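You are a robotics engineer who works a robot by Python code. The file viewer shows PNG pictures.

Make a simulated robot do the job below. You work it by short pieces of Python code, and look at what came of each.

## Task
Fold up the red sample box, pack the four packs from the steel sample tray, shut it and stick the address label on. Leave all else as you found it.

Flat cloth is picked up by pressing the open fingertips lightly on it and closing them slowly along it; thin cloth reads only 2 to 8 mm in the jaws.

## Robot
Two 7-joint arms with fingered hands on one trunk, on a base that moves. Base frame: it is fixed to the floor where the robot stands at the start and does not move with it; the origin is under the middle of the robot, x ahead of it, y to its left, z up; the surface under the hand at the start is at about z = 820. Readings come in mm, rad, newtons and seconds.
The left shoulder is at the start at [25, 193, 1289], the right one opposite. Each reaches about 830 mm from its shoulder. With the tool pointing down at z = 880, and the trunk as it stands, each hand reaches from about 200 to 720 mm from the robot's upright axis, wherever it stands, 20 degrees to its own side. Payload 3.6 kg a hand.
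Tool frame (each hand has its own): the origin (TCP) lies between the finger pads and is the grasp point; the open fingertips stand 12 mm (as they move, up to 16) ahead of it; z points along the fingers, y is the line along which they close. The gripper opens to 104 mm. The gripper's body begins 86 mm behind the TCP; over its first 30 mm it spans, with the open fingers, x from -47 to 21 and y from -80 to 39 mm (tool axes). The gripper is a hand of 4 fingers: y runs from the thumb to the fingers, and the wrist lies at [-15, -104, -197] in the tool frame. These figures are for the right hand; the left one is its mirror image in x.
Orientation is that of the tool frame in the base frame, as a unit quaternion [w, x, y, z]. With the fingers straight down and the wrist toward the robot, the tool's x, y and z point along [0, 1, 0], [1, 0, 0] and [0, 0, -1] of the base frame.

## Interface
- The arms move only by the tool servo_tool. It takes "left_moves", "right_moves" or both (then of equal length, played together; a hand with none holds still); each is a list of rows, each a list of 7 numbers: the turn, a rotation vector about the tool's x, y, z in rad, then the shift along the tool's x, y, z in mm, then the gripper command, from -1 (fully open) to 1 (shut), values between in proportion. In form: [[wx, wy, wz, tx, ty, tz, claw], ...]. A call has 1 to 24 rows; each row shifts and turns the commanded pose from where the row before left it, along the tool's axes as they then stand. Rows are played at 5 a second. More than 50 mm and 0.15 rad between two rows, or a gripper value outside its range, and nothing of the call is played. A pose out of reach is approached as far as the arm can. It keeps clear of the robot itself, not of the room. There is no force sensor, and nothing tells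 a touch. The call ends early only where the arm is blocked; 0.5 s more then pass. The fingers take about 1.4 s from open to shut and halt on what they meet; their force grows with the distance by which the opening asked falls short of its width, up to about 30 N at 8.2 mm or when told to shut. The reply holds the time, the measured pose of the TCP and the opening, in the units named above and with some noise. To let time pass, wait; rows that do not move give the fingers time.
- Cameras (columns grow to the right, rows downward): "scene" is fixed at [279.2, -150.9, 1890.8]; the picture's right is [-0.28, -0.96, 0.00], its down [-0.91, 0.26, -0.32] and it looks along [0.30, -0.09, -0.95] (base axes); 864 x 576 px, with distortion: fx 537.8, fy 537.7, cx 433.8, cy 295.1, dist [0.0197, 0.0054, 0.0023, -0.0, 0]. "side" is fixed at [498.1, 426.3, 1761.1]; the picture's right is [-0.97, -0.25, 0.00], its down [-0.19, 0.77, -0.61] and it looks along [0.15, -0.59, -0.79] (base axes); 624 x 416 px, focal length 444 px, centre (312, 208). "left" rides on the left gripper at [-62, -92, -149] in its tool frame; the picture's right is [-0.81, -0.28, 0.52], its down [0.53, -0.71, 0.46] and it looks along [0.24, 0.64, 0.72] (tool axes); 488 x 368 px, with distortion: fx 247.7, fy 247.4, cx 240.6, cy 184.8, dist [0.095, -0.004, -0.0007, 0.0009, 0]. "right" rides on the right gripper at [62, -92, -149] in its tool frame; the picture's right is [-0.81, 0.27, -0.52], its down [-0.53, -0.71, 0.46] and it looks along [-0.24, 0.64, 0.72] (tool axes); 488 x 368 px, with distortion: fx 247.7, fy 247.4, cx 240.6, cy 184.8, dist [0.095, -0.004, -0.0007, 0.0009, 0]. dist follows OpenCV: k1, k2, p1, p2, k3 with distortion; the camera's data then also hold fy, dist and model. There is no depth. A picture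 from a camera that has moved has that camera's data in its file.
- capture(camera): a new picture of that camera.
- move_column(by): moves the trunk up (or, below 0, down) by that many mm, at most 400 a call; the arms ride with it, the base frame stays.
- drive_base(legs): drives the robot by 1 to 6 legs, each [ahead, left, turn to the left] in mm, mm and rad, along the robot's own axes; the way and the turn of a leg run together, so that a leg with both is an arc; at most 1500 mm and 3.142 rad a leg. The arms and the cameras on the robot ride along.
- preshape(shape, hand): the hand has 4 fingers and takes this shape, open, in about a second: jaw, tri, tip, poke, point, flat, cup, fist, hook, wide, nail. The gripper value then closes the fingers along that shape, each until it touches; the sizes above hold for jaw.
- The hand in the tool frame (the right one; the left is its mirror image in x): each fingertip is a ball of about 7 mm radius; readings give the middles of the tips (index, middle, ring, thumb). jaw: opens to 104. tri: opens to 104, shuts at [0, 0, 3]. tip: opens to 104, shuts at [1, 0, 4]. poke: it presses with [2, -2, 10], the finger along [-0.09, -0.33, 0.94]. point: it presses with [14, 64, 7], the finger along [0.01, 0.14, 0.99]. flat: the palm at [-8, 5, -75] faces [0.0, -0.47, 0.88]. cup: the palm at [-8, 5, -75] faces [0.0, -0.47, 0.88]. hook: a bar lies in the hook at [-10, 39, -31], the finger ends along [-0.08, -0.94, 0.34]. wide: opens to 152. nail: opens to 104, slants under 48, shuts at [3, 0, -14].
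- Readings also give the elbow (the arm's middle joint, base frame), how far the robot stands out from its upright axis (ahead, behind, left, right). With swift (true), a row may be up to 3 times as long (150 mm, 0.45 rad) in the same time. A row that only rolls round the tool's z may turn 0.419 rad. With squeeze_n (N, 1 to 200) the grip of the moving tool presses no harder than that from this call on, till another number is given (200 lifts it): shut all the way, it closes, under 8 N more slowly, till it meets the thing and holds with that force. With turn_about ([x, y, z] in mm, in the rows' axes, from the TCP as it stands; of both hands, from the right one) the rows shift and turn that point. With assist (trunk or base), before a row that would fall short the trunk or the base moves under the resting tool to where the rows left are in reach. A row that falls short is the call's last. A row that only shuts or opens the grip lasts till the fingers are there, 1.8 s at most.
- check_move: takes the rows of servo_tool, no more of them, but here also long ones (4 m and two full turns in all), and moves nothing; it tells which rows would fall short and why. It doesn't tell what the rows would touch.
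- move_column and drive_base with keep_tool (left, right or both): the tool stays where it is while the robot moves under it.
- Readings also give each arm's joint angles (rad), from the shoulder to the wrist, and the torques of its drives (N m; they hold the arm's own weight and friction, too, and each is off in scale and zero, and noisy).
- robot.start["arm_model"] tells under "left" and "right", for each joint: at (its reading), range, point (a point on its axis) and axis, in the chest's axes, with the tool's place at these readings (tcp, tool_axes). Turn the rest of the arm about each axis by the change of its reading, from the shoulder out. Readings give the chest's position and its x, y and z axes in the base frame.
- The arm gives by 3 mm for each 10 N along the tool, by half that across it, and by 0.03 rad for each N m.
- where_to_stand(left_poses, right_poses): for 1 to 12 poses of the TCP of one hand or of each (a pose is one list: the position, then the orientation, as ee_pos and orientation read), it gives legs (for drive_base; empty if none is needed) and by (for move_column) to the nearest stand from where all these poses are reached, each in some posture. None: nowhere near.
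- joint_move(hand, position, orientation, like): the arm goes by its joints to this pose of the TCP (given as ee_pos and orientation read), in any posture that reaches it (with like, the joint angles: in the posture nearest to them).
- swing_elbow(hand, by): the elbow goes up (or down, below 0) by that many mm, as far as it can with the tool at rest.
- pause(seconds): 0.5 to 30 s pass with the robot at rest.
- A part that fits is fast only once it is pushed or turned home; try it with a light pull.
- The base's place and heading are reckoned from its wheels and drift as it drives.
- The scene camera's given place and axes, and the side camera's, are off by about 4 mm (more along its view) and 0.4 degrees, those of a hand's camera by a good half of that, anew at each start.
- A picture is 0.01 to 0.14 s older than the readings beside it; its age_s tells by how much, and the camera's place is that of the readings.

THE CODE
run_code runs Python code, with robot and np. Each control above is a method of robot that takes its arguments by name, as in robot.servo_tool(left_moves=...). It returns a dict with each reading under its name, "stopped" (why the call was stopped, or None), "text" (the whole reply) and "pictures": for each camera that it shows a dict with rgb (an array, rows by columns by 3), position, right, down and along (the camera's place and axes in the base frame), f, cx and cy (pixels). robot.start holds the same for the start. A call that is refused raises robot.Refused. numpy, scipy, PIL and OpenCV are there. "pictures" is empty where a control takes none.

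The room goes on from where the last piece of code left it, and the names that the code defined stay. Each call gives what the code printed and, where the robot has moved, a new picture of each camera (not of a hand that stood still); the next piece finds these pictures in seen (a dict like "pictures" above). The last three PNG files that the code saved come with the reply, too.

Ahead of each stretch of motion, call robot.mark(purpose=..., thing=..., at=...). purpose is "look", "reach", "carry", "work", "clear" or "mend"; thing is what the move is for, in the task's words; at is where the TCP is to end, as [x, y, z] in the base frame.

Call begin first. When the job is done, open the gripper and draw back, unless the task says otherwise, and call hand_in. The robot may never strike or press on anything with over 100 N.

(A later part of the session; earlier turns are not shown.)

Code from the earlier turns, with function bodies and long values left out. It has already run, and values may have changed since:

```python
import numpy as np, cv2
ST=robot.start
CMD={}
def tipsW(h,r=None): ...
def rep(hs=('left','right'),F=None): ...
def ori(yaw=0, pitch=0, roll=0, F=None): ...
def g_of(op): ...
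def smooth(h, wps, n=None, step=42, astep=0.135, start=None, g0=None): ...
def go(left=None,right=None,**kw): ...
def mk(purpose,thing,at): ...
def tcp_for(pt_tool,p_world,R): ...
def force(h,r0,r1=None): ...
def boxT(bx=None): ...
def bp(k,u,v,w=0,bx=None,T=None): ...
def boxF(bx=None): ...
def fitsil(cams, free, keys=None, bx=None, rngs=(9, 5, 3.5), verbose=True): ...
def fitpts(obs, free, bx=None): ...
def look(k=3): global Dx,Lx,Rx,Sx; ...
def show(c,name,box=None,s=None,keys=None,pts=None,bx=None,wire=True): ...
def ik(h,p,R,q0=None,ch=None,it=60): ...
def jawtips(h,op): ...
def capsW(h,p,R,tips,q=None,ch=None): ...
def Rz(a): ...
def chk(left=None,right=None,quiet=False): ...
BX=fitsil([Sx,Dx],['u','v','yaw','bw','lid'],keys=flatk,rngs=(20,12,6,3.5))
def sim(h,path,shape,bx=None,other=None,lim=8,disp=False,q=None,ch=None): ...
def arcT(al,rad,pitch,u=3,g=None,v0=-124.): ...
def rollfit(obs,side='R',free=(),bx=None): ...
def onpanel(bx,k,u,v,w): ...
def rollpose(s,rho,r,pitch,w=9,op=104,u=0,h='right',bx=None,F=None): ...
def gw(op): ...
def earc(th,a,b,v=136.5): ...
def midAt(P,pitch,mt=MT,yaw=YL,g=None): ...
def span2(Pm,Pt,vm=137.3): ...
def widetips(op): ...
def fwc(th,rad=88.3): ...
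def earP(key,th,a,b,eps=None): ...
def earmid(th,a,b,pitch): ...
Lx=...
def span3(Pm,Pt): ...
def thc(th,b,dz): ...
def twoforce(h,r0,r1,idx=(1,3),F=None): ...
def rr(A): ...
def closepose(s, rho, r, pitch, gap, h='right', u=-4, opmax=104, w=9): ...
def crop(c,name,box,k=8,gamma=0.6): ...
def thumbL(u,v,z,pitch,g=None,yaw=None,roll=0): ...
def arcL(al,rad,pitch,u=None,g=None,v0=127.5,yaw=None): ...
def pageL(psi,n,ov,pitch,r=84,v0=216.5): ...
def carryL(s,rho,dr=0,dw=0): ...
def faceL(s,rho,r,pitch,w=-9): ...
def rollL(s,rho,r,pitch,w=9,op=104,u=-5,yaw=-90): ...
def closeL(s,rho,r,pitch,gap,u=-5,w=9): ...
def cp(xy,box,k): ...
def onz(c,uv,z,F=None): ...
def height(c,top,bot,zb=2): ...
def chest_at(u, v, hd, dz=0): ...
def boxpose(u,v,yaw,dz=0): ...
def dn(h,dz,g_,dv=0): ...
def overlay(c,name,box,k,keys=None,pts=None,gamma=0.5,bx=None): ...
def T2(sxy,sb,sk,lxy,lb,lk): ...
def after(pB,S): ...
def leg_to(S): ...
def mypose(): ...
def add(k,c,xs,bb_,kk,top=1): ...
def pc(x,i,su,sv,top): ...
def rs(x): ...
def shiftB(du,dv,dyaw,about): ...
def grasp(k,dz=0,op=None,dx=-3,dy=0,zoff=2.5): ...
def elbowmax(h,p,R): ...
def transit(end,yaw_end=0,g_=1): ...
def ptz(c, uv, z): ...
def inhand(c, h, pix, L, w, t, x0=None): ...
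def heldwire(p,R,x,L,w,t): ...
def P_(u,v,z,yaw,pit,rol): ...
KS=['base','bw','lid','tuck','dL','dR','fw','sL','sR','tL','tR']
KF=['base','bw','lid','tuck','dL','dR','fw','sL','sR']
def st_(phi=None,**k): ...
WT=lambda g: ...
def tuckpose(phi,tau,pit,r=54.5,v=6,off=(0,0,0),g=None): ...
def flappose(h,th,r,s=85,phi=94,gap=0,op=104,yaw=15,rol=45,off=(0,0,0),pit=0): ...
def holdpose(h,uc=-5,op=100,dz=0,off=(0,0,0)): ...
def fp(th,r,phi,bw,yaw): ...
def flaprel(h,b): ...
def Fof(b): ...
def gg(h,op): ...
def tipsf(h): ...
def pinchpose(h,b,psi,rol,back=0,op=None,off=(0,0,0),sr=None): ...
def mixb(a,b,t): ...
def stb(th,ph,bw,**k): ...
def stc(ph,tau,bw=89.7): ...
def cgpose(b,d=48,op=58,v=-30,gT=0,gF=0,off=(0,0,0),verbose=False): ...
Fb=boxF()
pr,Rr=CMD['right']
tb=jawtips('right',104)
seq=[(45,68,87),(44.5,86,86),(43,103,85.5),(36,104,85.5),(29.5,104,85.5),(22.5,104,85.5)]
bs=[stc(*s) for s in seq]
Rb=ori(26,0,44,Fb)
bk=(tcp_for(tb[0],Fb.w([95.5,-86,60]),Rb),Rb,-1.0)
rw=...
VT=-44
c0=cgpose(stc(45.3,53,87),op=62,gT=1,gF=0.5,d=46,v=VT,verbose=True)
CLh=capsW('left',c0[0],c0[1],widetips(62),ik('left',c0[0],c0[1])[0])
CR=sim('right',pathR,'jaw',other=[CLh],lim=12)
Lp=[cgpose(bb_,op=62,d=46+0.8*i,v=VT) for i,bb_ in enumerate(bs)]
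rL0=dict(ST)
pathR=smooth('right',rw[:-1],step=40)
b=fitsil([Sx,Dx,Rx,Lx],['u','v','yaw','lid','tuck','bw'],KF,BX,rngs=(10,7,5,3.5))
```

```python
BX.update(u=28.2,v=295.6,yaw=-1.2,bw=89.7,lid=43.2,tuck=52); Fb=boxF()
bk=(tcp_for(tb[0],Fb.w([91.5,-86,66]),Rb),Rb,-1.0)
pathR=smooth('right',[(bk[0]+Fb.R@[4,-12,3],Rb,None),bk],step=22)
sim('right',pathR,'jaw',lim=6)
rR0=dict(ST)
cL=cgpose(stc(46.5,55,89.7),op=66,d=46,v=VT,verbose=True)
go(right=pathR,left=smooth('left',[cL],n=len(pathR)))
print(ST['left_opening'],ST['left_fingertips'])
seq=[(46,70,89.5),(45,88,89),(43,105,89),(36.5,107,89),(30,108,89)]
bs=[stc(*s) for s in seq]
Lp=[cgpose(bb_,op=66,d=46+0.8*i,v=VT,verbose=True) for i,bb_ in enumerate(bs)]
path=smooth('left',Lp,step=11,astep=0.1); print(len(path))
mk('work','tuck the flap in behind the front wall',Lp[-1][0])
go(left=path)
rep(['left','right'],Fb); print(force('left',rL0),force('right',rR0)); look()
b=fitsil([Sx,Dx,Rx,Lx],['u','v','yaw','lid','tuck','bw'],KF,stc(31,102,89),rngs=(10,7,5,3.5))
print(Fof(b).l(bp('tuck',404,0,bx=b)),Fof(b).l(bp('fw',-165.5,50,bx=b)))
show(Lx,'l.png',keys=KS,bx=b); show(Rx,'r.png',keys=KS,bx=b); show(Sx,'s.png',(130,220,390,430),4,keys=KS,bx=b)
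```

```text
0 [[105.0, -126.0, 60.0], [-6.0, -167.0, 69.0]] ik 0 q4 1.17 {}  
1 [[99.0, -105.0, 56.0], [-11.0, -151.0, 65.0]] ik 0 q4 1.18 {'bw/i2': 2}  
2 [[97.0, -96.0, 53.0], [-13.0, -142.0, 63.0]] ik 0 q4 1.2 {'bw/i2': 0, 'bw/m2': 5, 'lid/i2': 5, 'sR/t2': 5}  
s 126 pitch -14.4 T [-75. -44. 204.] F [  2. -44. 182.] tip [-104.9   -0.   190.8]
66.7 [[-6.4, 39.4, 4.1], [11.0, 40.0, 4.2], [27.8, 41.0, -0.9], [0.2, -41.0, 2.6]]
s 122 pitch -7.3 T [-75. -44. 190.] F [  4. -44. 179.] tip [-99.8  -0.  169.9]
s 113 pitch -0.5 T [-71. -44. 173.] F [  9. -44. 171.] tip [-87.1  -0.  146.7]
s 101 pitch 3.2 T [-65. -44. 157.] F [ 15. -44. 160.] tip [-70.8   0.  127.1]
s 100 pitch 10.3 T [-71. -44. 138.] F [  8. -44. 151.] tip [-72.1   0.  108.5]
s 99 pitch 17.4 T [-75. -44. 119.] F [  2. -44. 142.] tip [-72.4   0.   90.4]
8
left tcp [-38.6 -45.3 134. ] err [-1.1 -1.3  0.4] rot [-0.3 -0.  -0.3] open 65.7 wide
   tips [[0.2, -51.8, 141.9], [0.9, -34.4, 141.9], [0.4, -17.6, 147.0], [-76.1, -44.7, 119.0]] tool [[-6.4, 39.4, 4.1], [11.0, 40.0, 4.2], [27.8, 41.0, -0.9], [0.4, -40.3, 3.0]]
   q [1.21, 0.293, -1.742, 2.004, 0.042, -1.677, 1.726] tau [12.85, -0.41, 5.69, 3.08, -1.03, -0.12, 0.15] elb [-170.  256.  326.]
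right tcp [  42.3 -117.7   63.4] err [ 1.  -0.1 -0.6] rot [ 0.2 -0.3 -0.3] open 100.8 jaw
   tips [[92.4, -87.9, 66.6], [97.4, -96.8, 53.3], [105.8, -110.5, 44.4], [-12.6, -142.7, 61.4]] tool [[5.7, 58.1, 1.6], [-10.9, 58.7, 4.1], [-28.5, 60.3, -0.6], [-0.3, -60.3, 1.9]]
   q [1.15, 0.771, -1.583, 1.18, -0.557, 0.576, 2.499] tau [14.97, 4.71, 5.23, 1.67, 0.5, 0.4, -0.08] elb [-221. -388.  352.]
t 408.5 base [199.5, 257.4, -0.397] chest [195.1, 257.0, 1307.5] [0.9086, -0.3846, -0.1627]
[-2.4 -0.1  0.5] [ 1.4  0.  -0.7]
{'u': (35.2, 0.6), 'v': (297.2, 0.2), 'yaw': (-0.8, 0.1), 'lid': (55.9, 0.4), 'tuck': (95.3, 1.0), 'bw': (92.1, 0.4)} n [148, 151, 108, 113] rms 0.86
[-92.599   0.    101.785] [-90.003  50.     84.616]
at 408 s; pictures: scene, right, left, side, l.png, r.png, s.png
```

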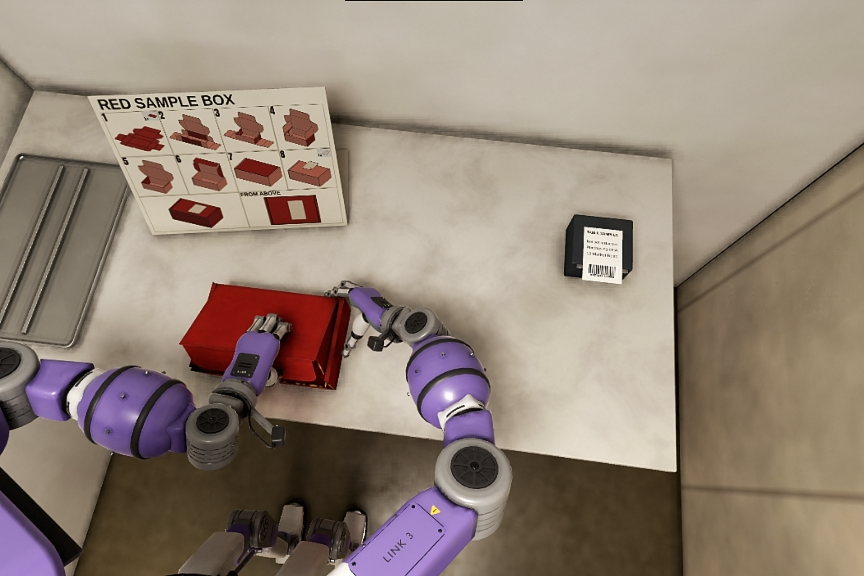

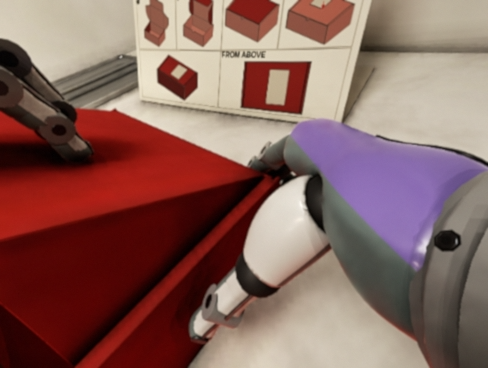

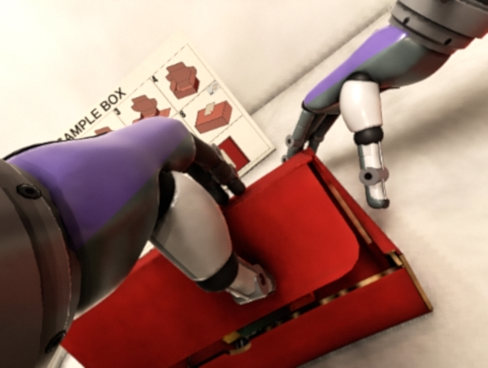

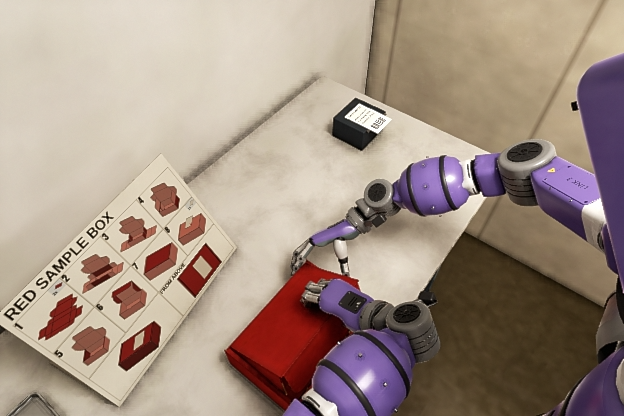

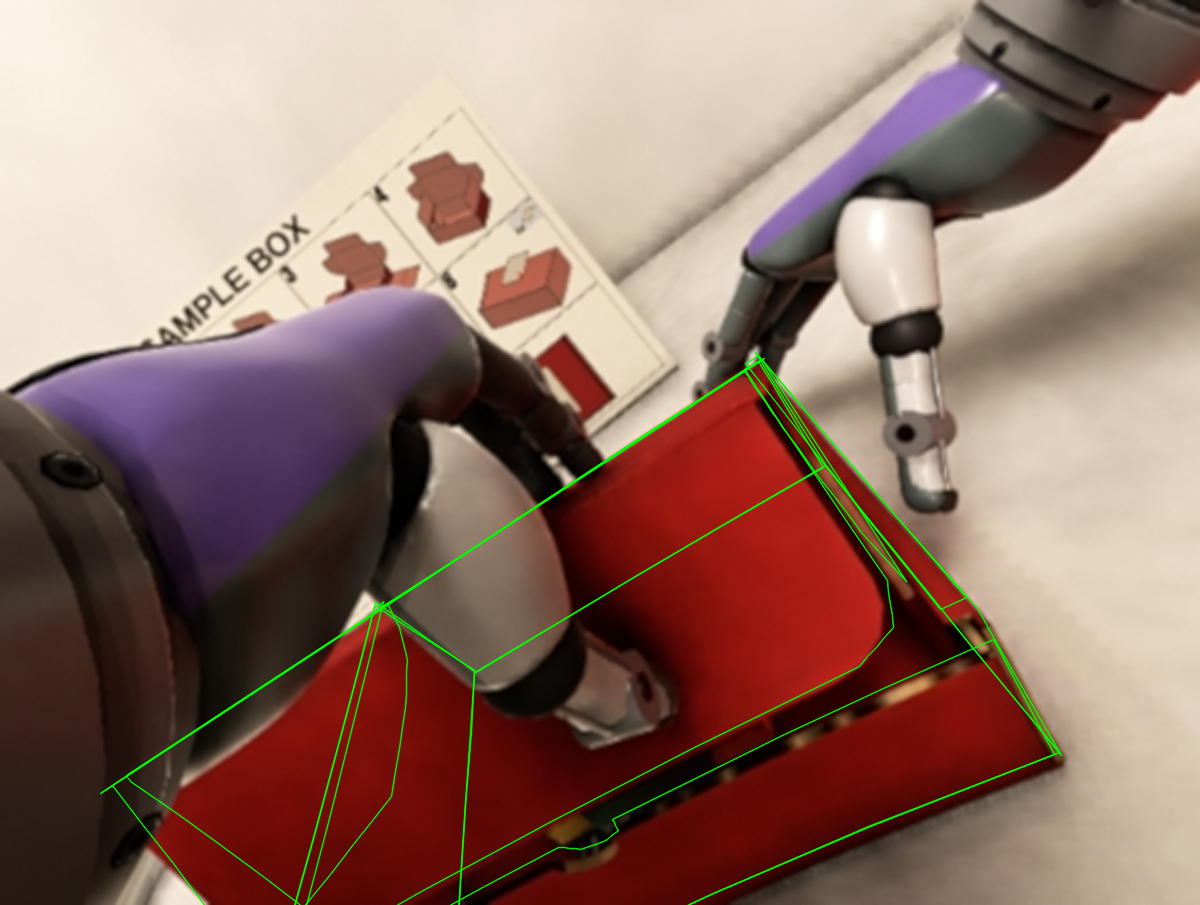

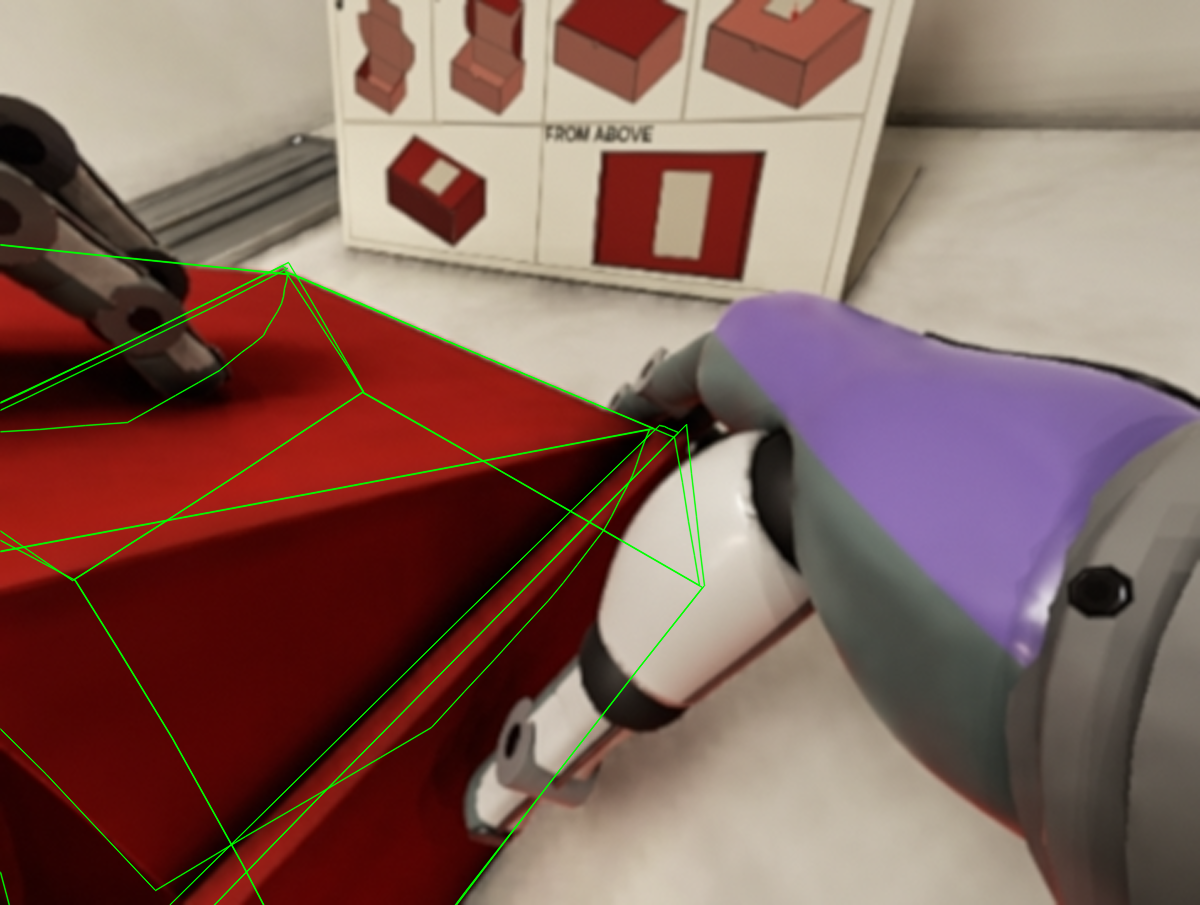

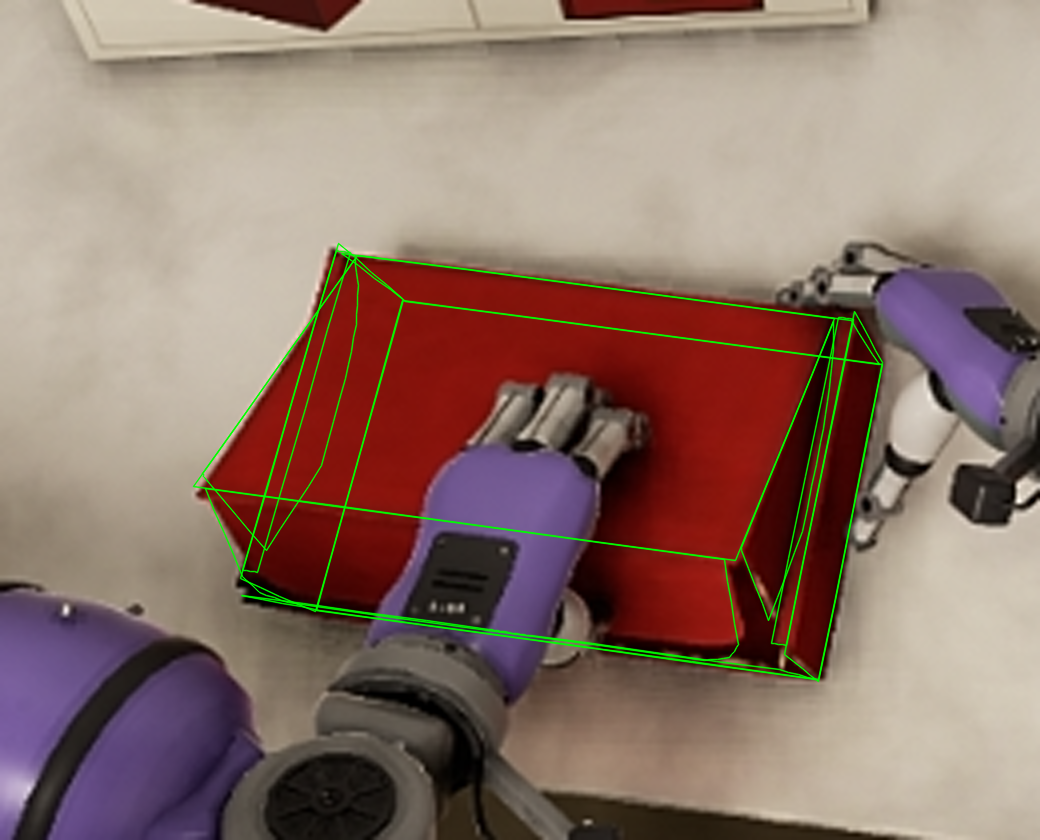

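```python
crop(Sx,'s.png',(260,330,360,400),12,gamma=0.7)
crop(Lx,'l.png',(220,130,460,368),5,gamma=0.7)
crop(Dx,'d.png',(210,300,330,416),9,gamma=0.7)
```

```text
at 408 s; pictures: s.png, l.png, d.png
```

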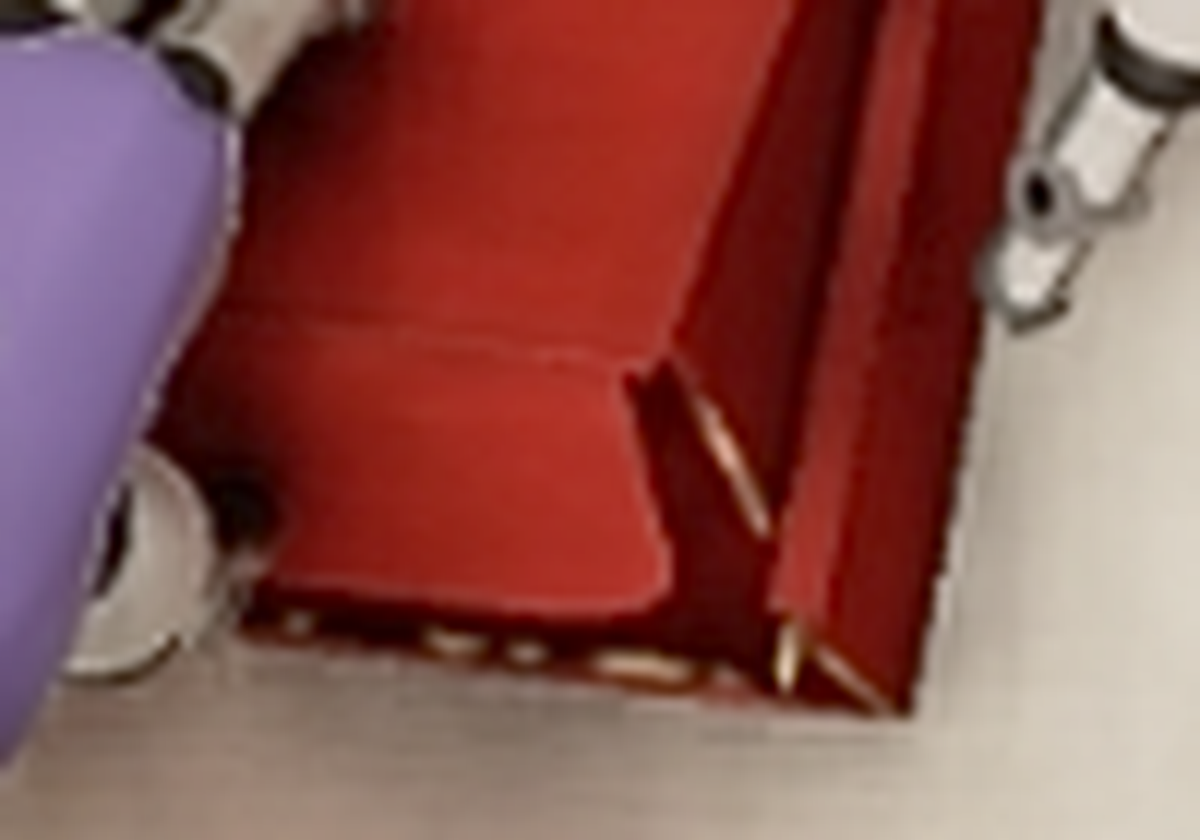

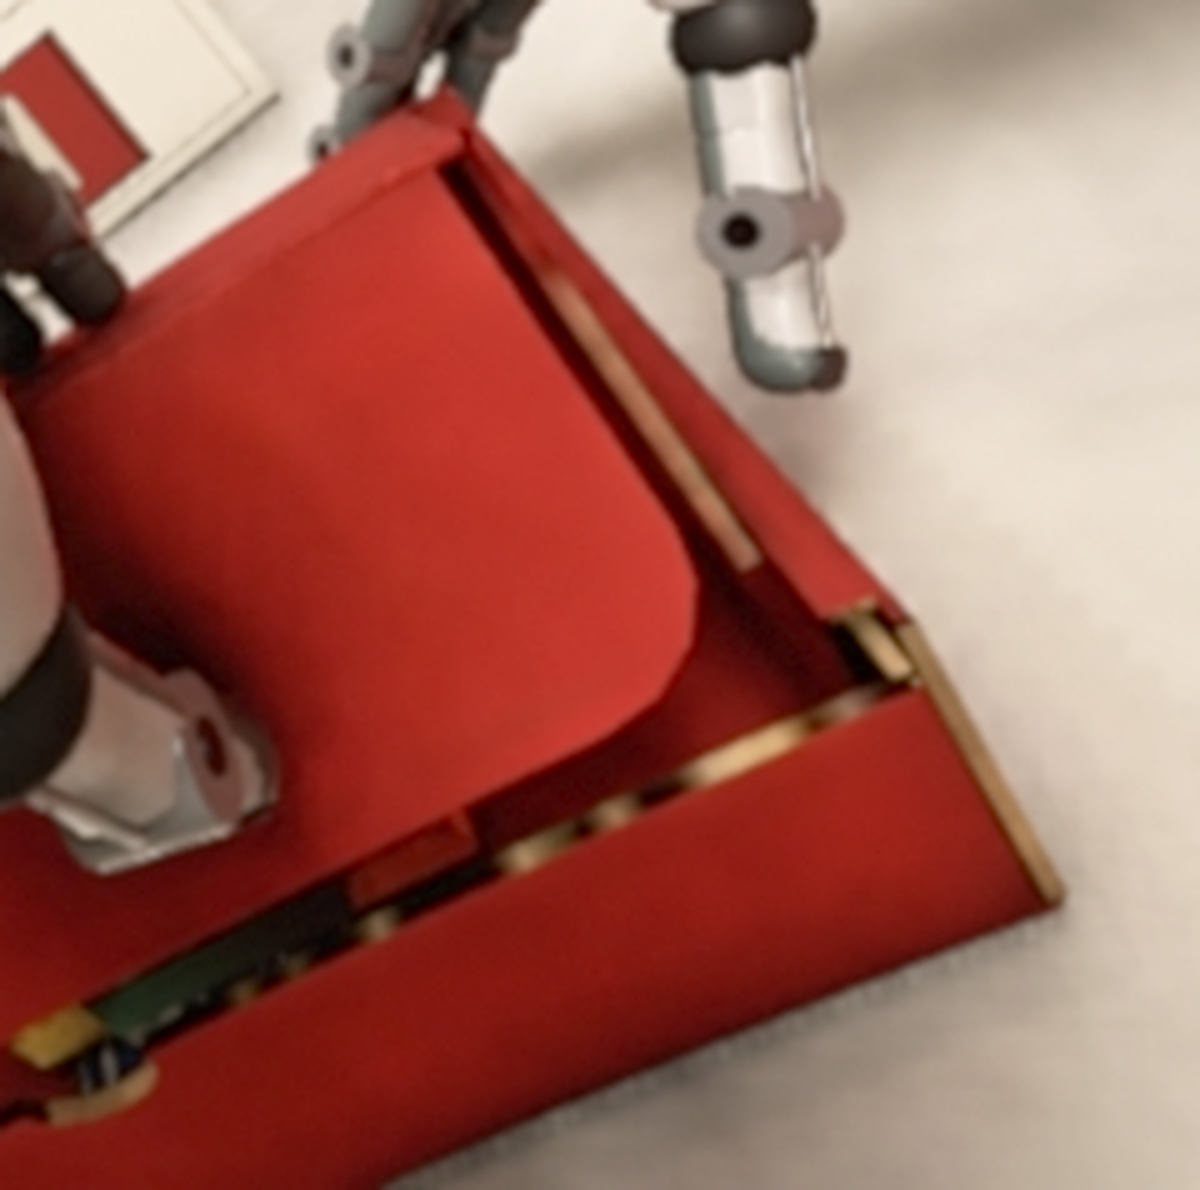

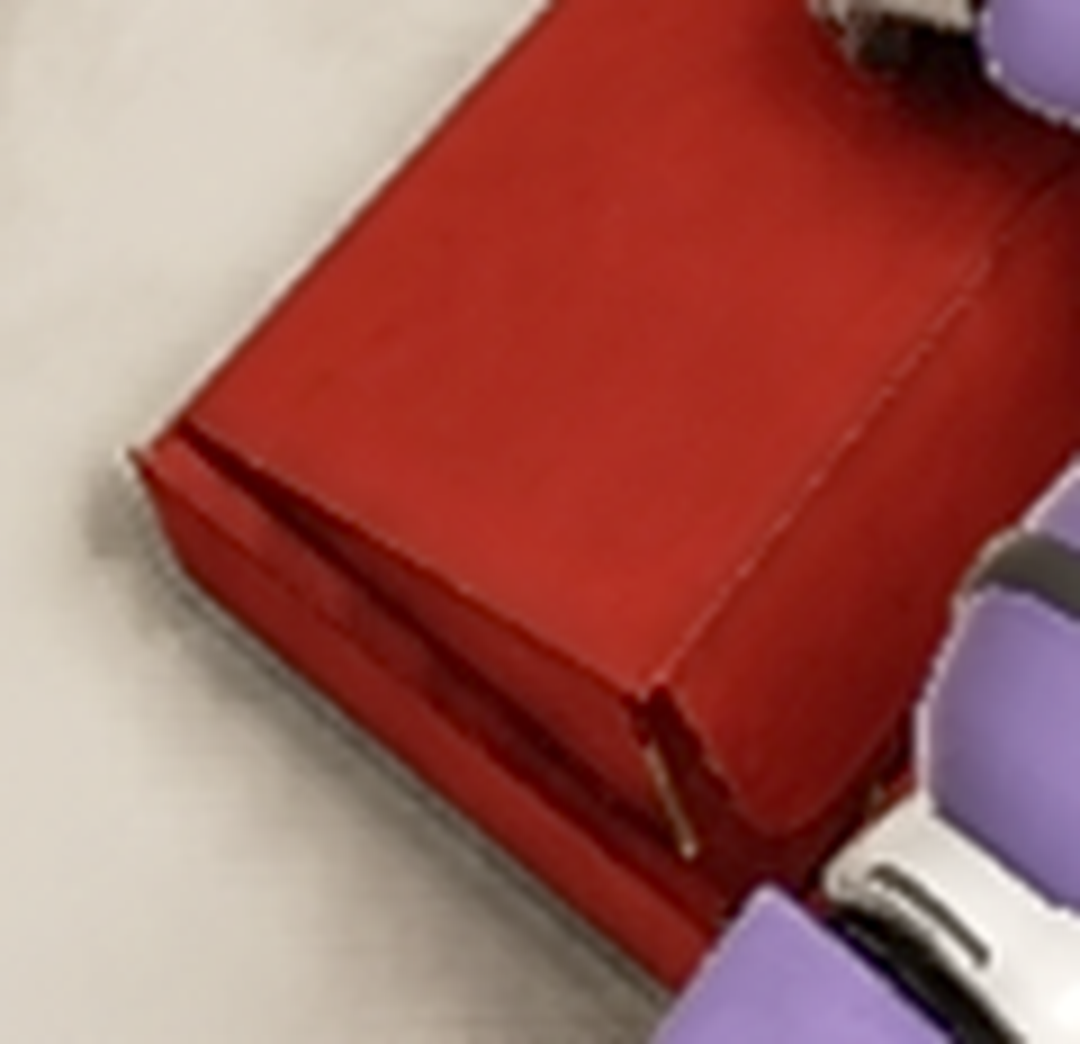

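```python
s_=lambda xy: cp(xy,np.array((260,330,360,400)),12); l_=lambda xy: cp(xy,np.array((220,130,460,368)),5); d_=lambda xy: cp(xy,np.array((210,300,330,416)),9)
obs=[(Sx,'lid',(327,-118),s_((648,368))),(Sx,'sR',(-83,-127.5),s_((905,708))),(Sx,'fw',(-165.5,-126),s_((788,688))),(Sx,'tuck',(404,-92),s_((575,610))),
(Lx,'lid',(327,-118),l_((463,148))),(Lx,'sR',(-83,-127.5),l_((1055,893))),(Lx,'fw',(-165.5,-126),l_((910,683))),(Lx,'tuck',(404,-92),l_((620,722))),
(Dx,'lid',(327,118),d_((645,700))),(Dx,'bw',(165.5,126),d_((145,455))),(Dx,'lid',(165.5,118),d_((185,422))),(Sx,'lid',(327,118),cp((199,492),np.array((130,220,390,430)),4))]
b=fitpts(obs,['u','v','yaw','lid','tuck','bw','fw'],stc(30,104,89))
F2=Fof(b); print('phi',180-b['bw']-b['lid'],'tip',F2.l(bp('tuck',404,0,bx=b)).round(1),'fw top',F2.l(bp('fw',-165.5,50,bx=b)).round(1))
T=boxT(b); print(((tipsW('left')[3]-T['tuck'][1])@T['tuck'][0]-[327,0,0]).round(1),((tipsW('left')[:3]-T['lid'][1])@T['lid'][0]-[165.5,0,0]).round(1))
show(Lx,'l.png',keys=KS,bx=b)
```

```text
{'u': 33.2, 'v': 300.0, 'yaw': -0.1, 'lid': 63.0, 'tuck': 98.5, 'bw': 88.6, 'fw': 83.3} [-0.3  0.6 -1.8  1.5 -2.1  1.2 -2.4  0.8  1.6 -1.1 -1.1  0.2  2.  -2.3 -1.3 -0.1 -0.5  1.9 -0.8 -1.1 -2.4 -0.6 -0.9  1.6]
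phi 28.457295886856436 tip [-84.2   0.   89.6] fw top [-91.8  50.   84.4]
[ 48.5 -47.7  -8. ] [[106.1 -56.2  -7.3]
 [105.2 -38.9  -7.8]
 [107.8 -22.  -12.1]]
at 408 s; pictures: l.png
```

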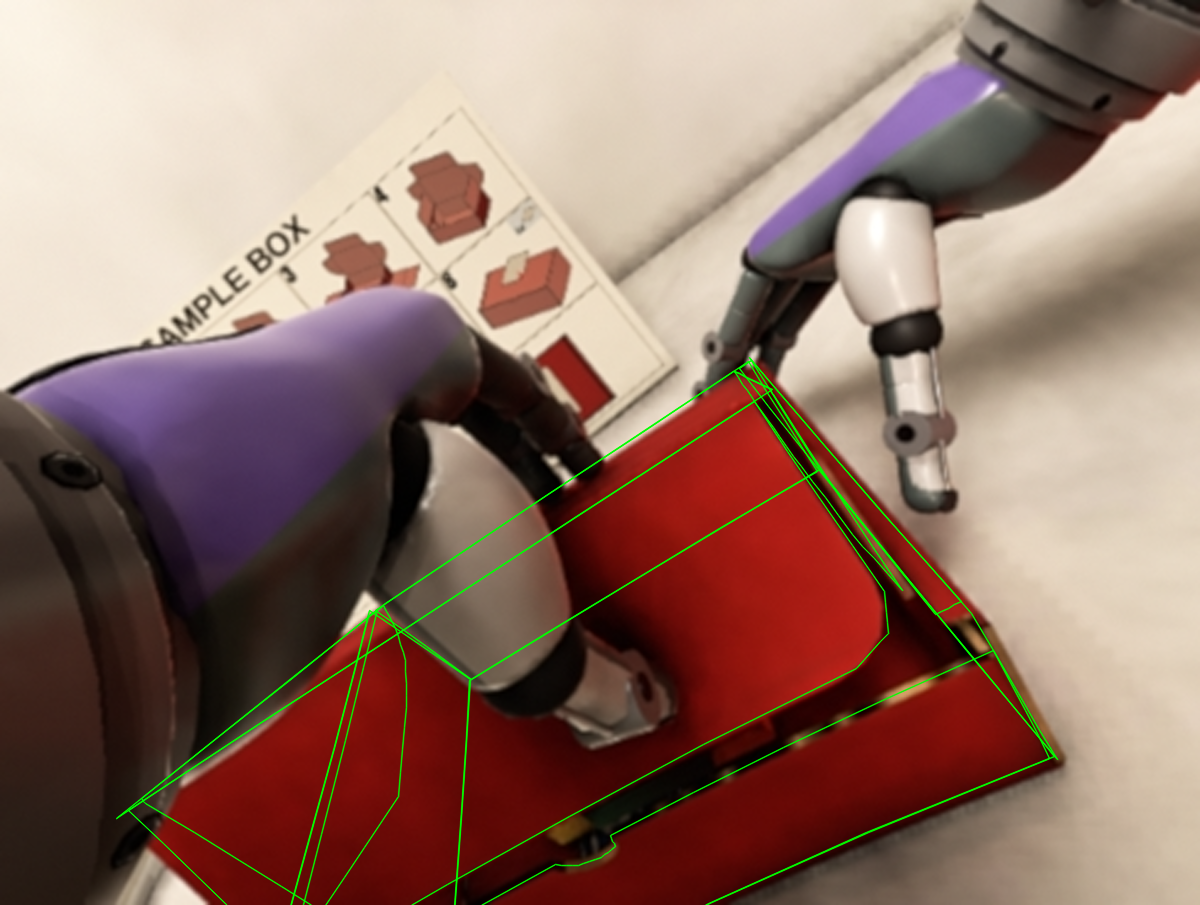

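```python
Lp=[cgpose(stc(ph,ta,89),op=66,d=49.3,v=VT,verbose=True) for ph,ta in ((26.5,109.5),(22.8,109.5))]
r1=dict(ST)
go(left=smooth('left',Lp,step=8,astep=0.06))
rep(['left'],Fb); print(force('left',r1),force('right',rR0)); look()
crop(Sx,'s.png',(230,320,360,400),9,gamma=0.7)
crop(Lx,'l.png',(180,130,460,368),4,gamma=0.7)
```

```text
s 98 pitch 20.8 T [-76. -44. 109.] F [ -0. -44. 136.] tip [-70.5   0.   80.6]
s 98 pitch 24.5 T [-77. -44.  99.] F [ -3. -44. 131.] tip [-69.9   0.   70.7]
left tcp [-42.8 -44.  119.3] err [-1.4  0.   1.7] rot [-0.1  0.1 -0.1] open 67.5 wide
   tips [[-5.2, -50.4, 131.9], [-3.8, -32.9, 132.8], [-5.8, -16.2, 137.0], [-78.6, -44.4, 99.8]] tool [[-6.4, 39.4, 4.1], [11.1, 41.0, 3.8], [27.8, 41.0, -0.9], [-0.5, -40.7, 2.9]]
   q [1.175, 0.272, -1.85, 1.974, -0.14, -1.702, 1.81] tau [12.19, -0.62, 5.49, 2.49, -0.95, -0.25, 0.04] elb [-175.  251.  315.]
t 409.8 base [199.5, 257.4, -0.397] chest [195.4, 256.7, 1307.4] [0.9086, -0.3845, -0.1632]
[ 0.1 -0.6  0.4] [ 4.5 -1.5  1.1]
at 410 s; pictures: scene, left, side, s.png, l.png
```

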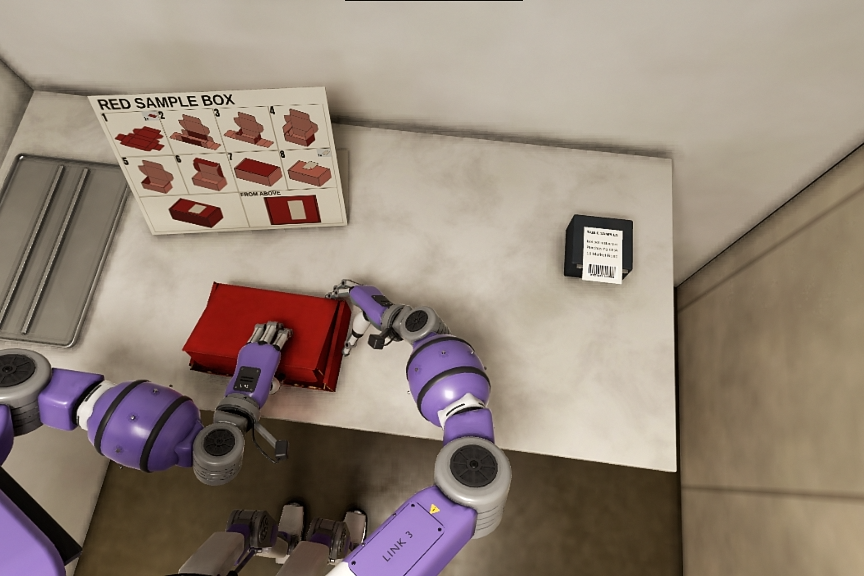

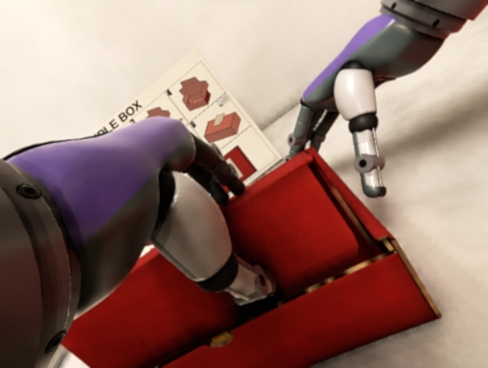

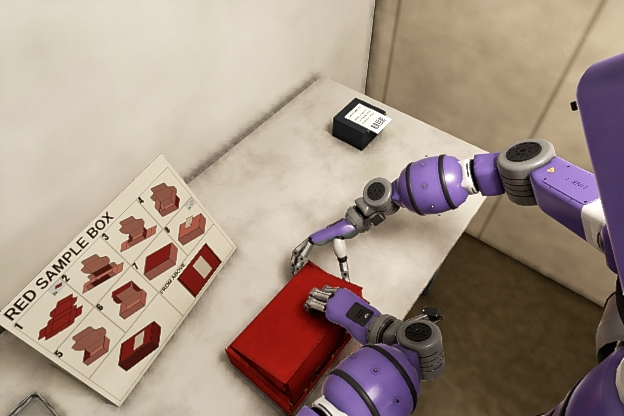

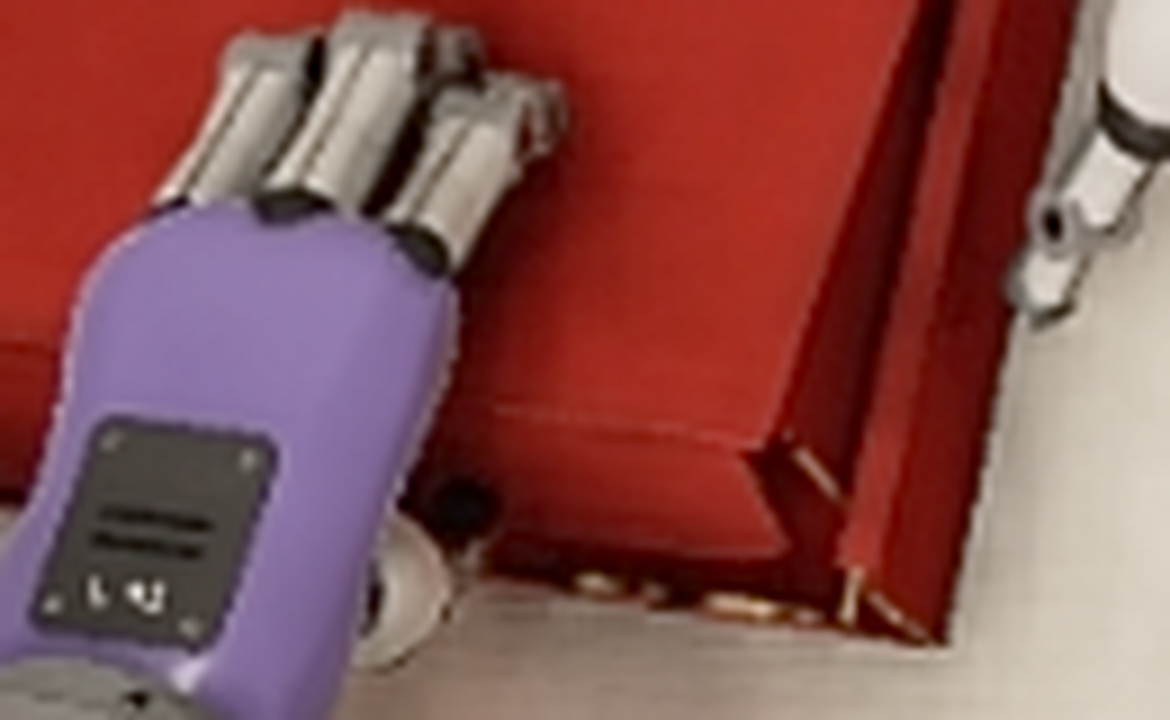

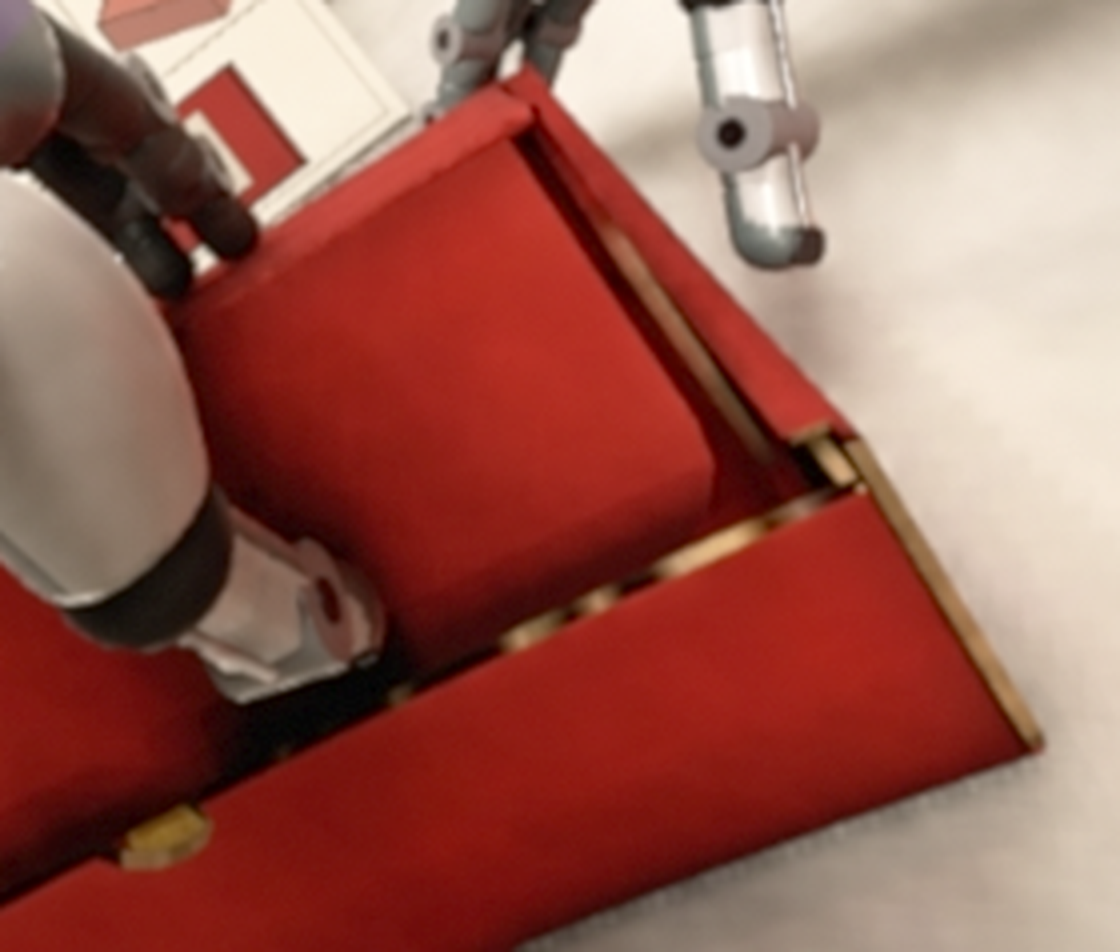

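```python
BX.update(u=33.0,v=298.5,yaw=-0.4,bw=88.6,lid=70,tuck=96,fw=83.5); Fb=boxF()
tt=widetips(66); fc=(tt[0]+tt[1])/2
pL,RL=CMD['left']; Fc=Fb.l(pL+RL@fc); print(Fc)
H=Fb.l(bp('lid',165.5,0)); rel=Fc-H; rad=np.hypot(rel[0],rel[2]); a0=np.degrees(np.arctan2(rel[2],-rel[0])); print(rad,a0)
def presspose(zc,pit):
    du=np.sqrt(rad**2-(zc-H[2])**2); R=ori(-0.8,pit,0,Fb)
    return (tcp_for(fc,Fb.w([H[0]-du,Fc[1],zc]),R),R,gw(66))
seq=[(130,17),(128,9),(121,2),(112,-4),(103,-8),(96,-11),(92,-12)]
path=[presspose(*s) for s in seq]
sim('left',path,WT,bx=[stc(np.degrees(np.arcsin((z-H[2])/rad))-4.4,90+(z-92)*0.16,88.6) for z,p_ in seq],lim=10)
mk('work','press the lid shut',path[-1][0])
r1=dict(ST)
go(left=path)
rep(['left'],Fb); print(force('left',r1),force('right',rR0)); look()
crop(Sx,'s.png',(170,260,370,410),6,gamma=0.7)
crop(Lx,'l.png',(130,100,488,368),3,gamma=0.7)
crop(Rx,'r.png',(0,60,360,368),3,gamma=0.7)
```

```text
[ -9.14  -44.277 131.048]
103.94888345418653 26.310238537243347
0 [[-9.0, -36.0, 130.0], [-86.0, -46.0, 108.0]] ik 0 q4 1.99 {'lid/i2': -1, 'lid/m2': -2, 'lid/r2': 1, 'tuck/t2': 0}  
1 [[-10.0, -36.0, 128.0], [-90.0, -46.0, 117.0]] ik 0 q4 1.98 {'lid/i2': -1, 'lid/m2': -2, 'lid/r2': 1, 'tuck/t2': 6}  
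2 [[-13.0, -36.0, 121.0], [-93.0, -46.0, 119.0]] ik 0 q4 1.94 {'lid/i2': -1, 'lid/m2': -2, 'lid/r2': 1}  
3 [[-16.0, -36.0, 111.0], [-96.0, -46.0, 119.0]] ik 0 q4 1.9 {'lid/i2': -1, 'lid/m2': -2, 'lid/r2': 1}  
4 [[-18.0, -36.0, 102.0], [-97.0, -46.0, 115.0]] ik 0 q4 1.85 {'lid/i2': -1, 'lid/m2': -2, 'lid/r2': 1}  
5 [[-19.0, -36.0, 95.0], [-97.0, -46.0, 112.0]] ik 0 q4 1.82 {'lid/i2': -1, 'lid/m2': -2, 'lid/r2': 1}  
6 [[-19.0, -36.0, 91.0], [-98.0, -46.0, 110.0]] ik 0 q4 1.8 {'lid/i2': -1, 'lid/m2': -2, 'lid/r2': 1}  
left tcp [-59.4 -46.9 103. ] err [-1.6 -0.6 -0.6] rot [-0.3 -0.  -0.1] open 64.6 wide
   tips [[-22.4, -53.9, 91.1], [-22.5, -36.8, 91.5], [-20.0, -19.8, 94.4], [-99.9, -46.7, 108.6]] tool [[-6.3, 38.8, 4.0], [10.8, 38.3, 3.6], [27.8, 39.9, 0.2], [-0.5, -40.7, 2.9]]
   q [1.215, 0.293, -1.532, 1.808, 0.621, -1.532, 1.489] tau [12.4, -0.35, 5.42, 3.54, -0.46, -0.01, -0.06] elb [-167.  255.  329.]
t 411.6 base [199.4, 257.5, -0.397] chest [195.2, 256.1, 1307.4] [0.9081, -0.3843, -0.166]
[ 2.3  0.5 -1.4] [-0.3 -1.5 -0.2]
at 412 s; pictures: scene, left, side, s.png, l.png, r.png
```

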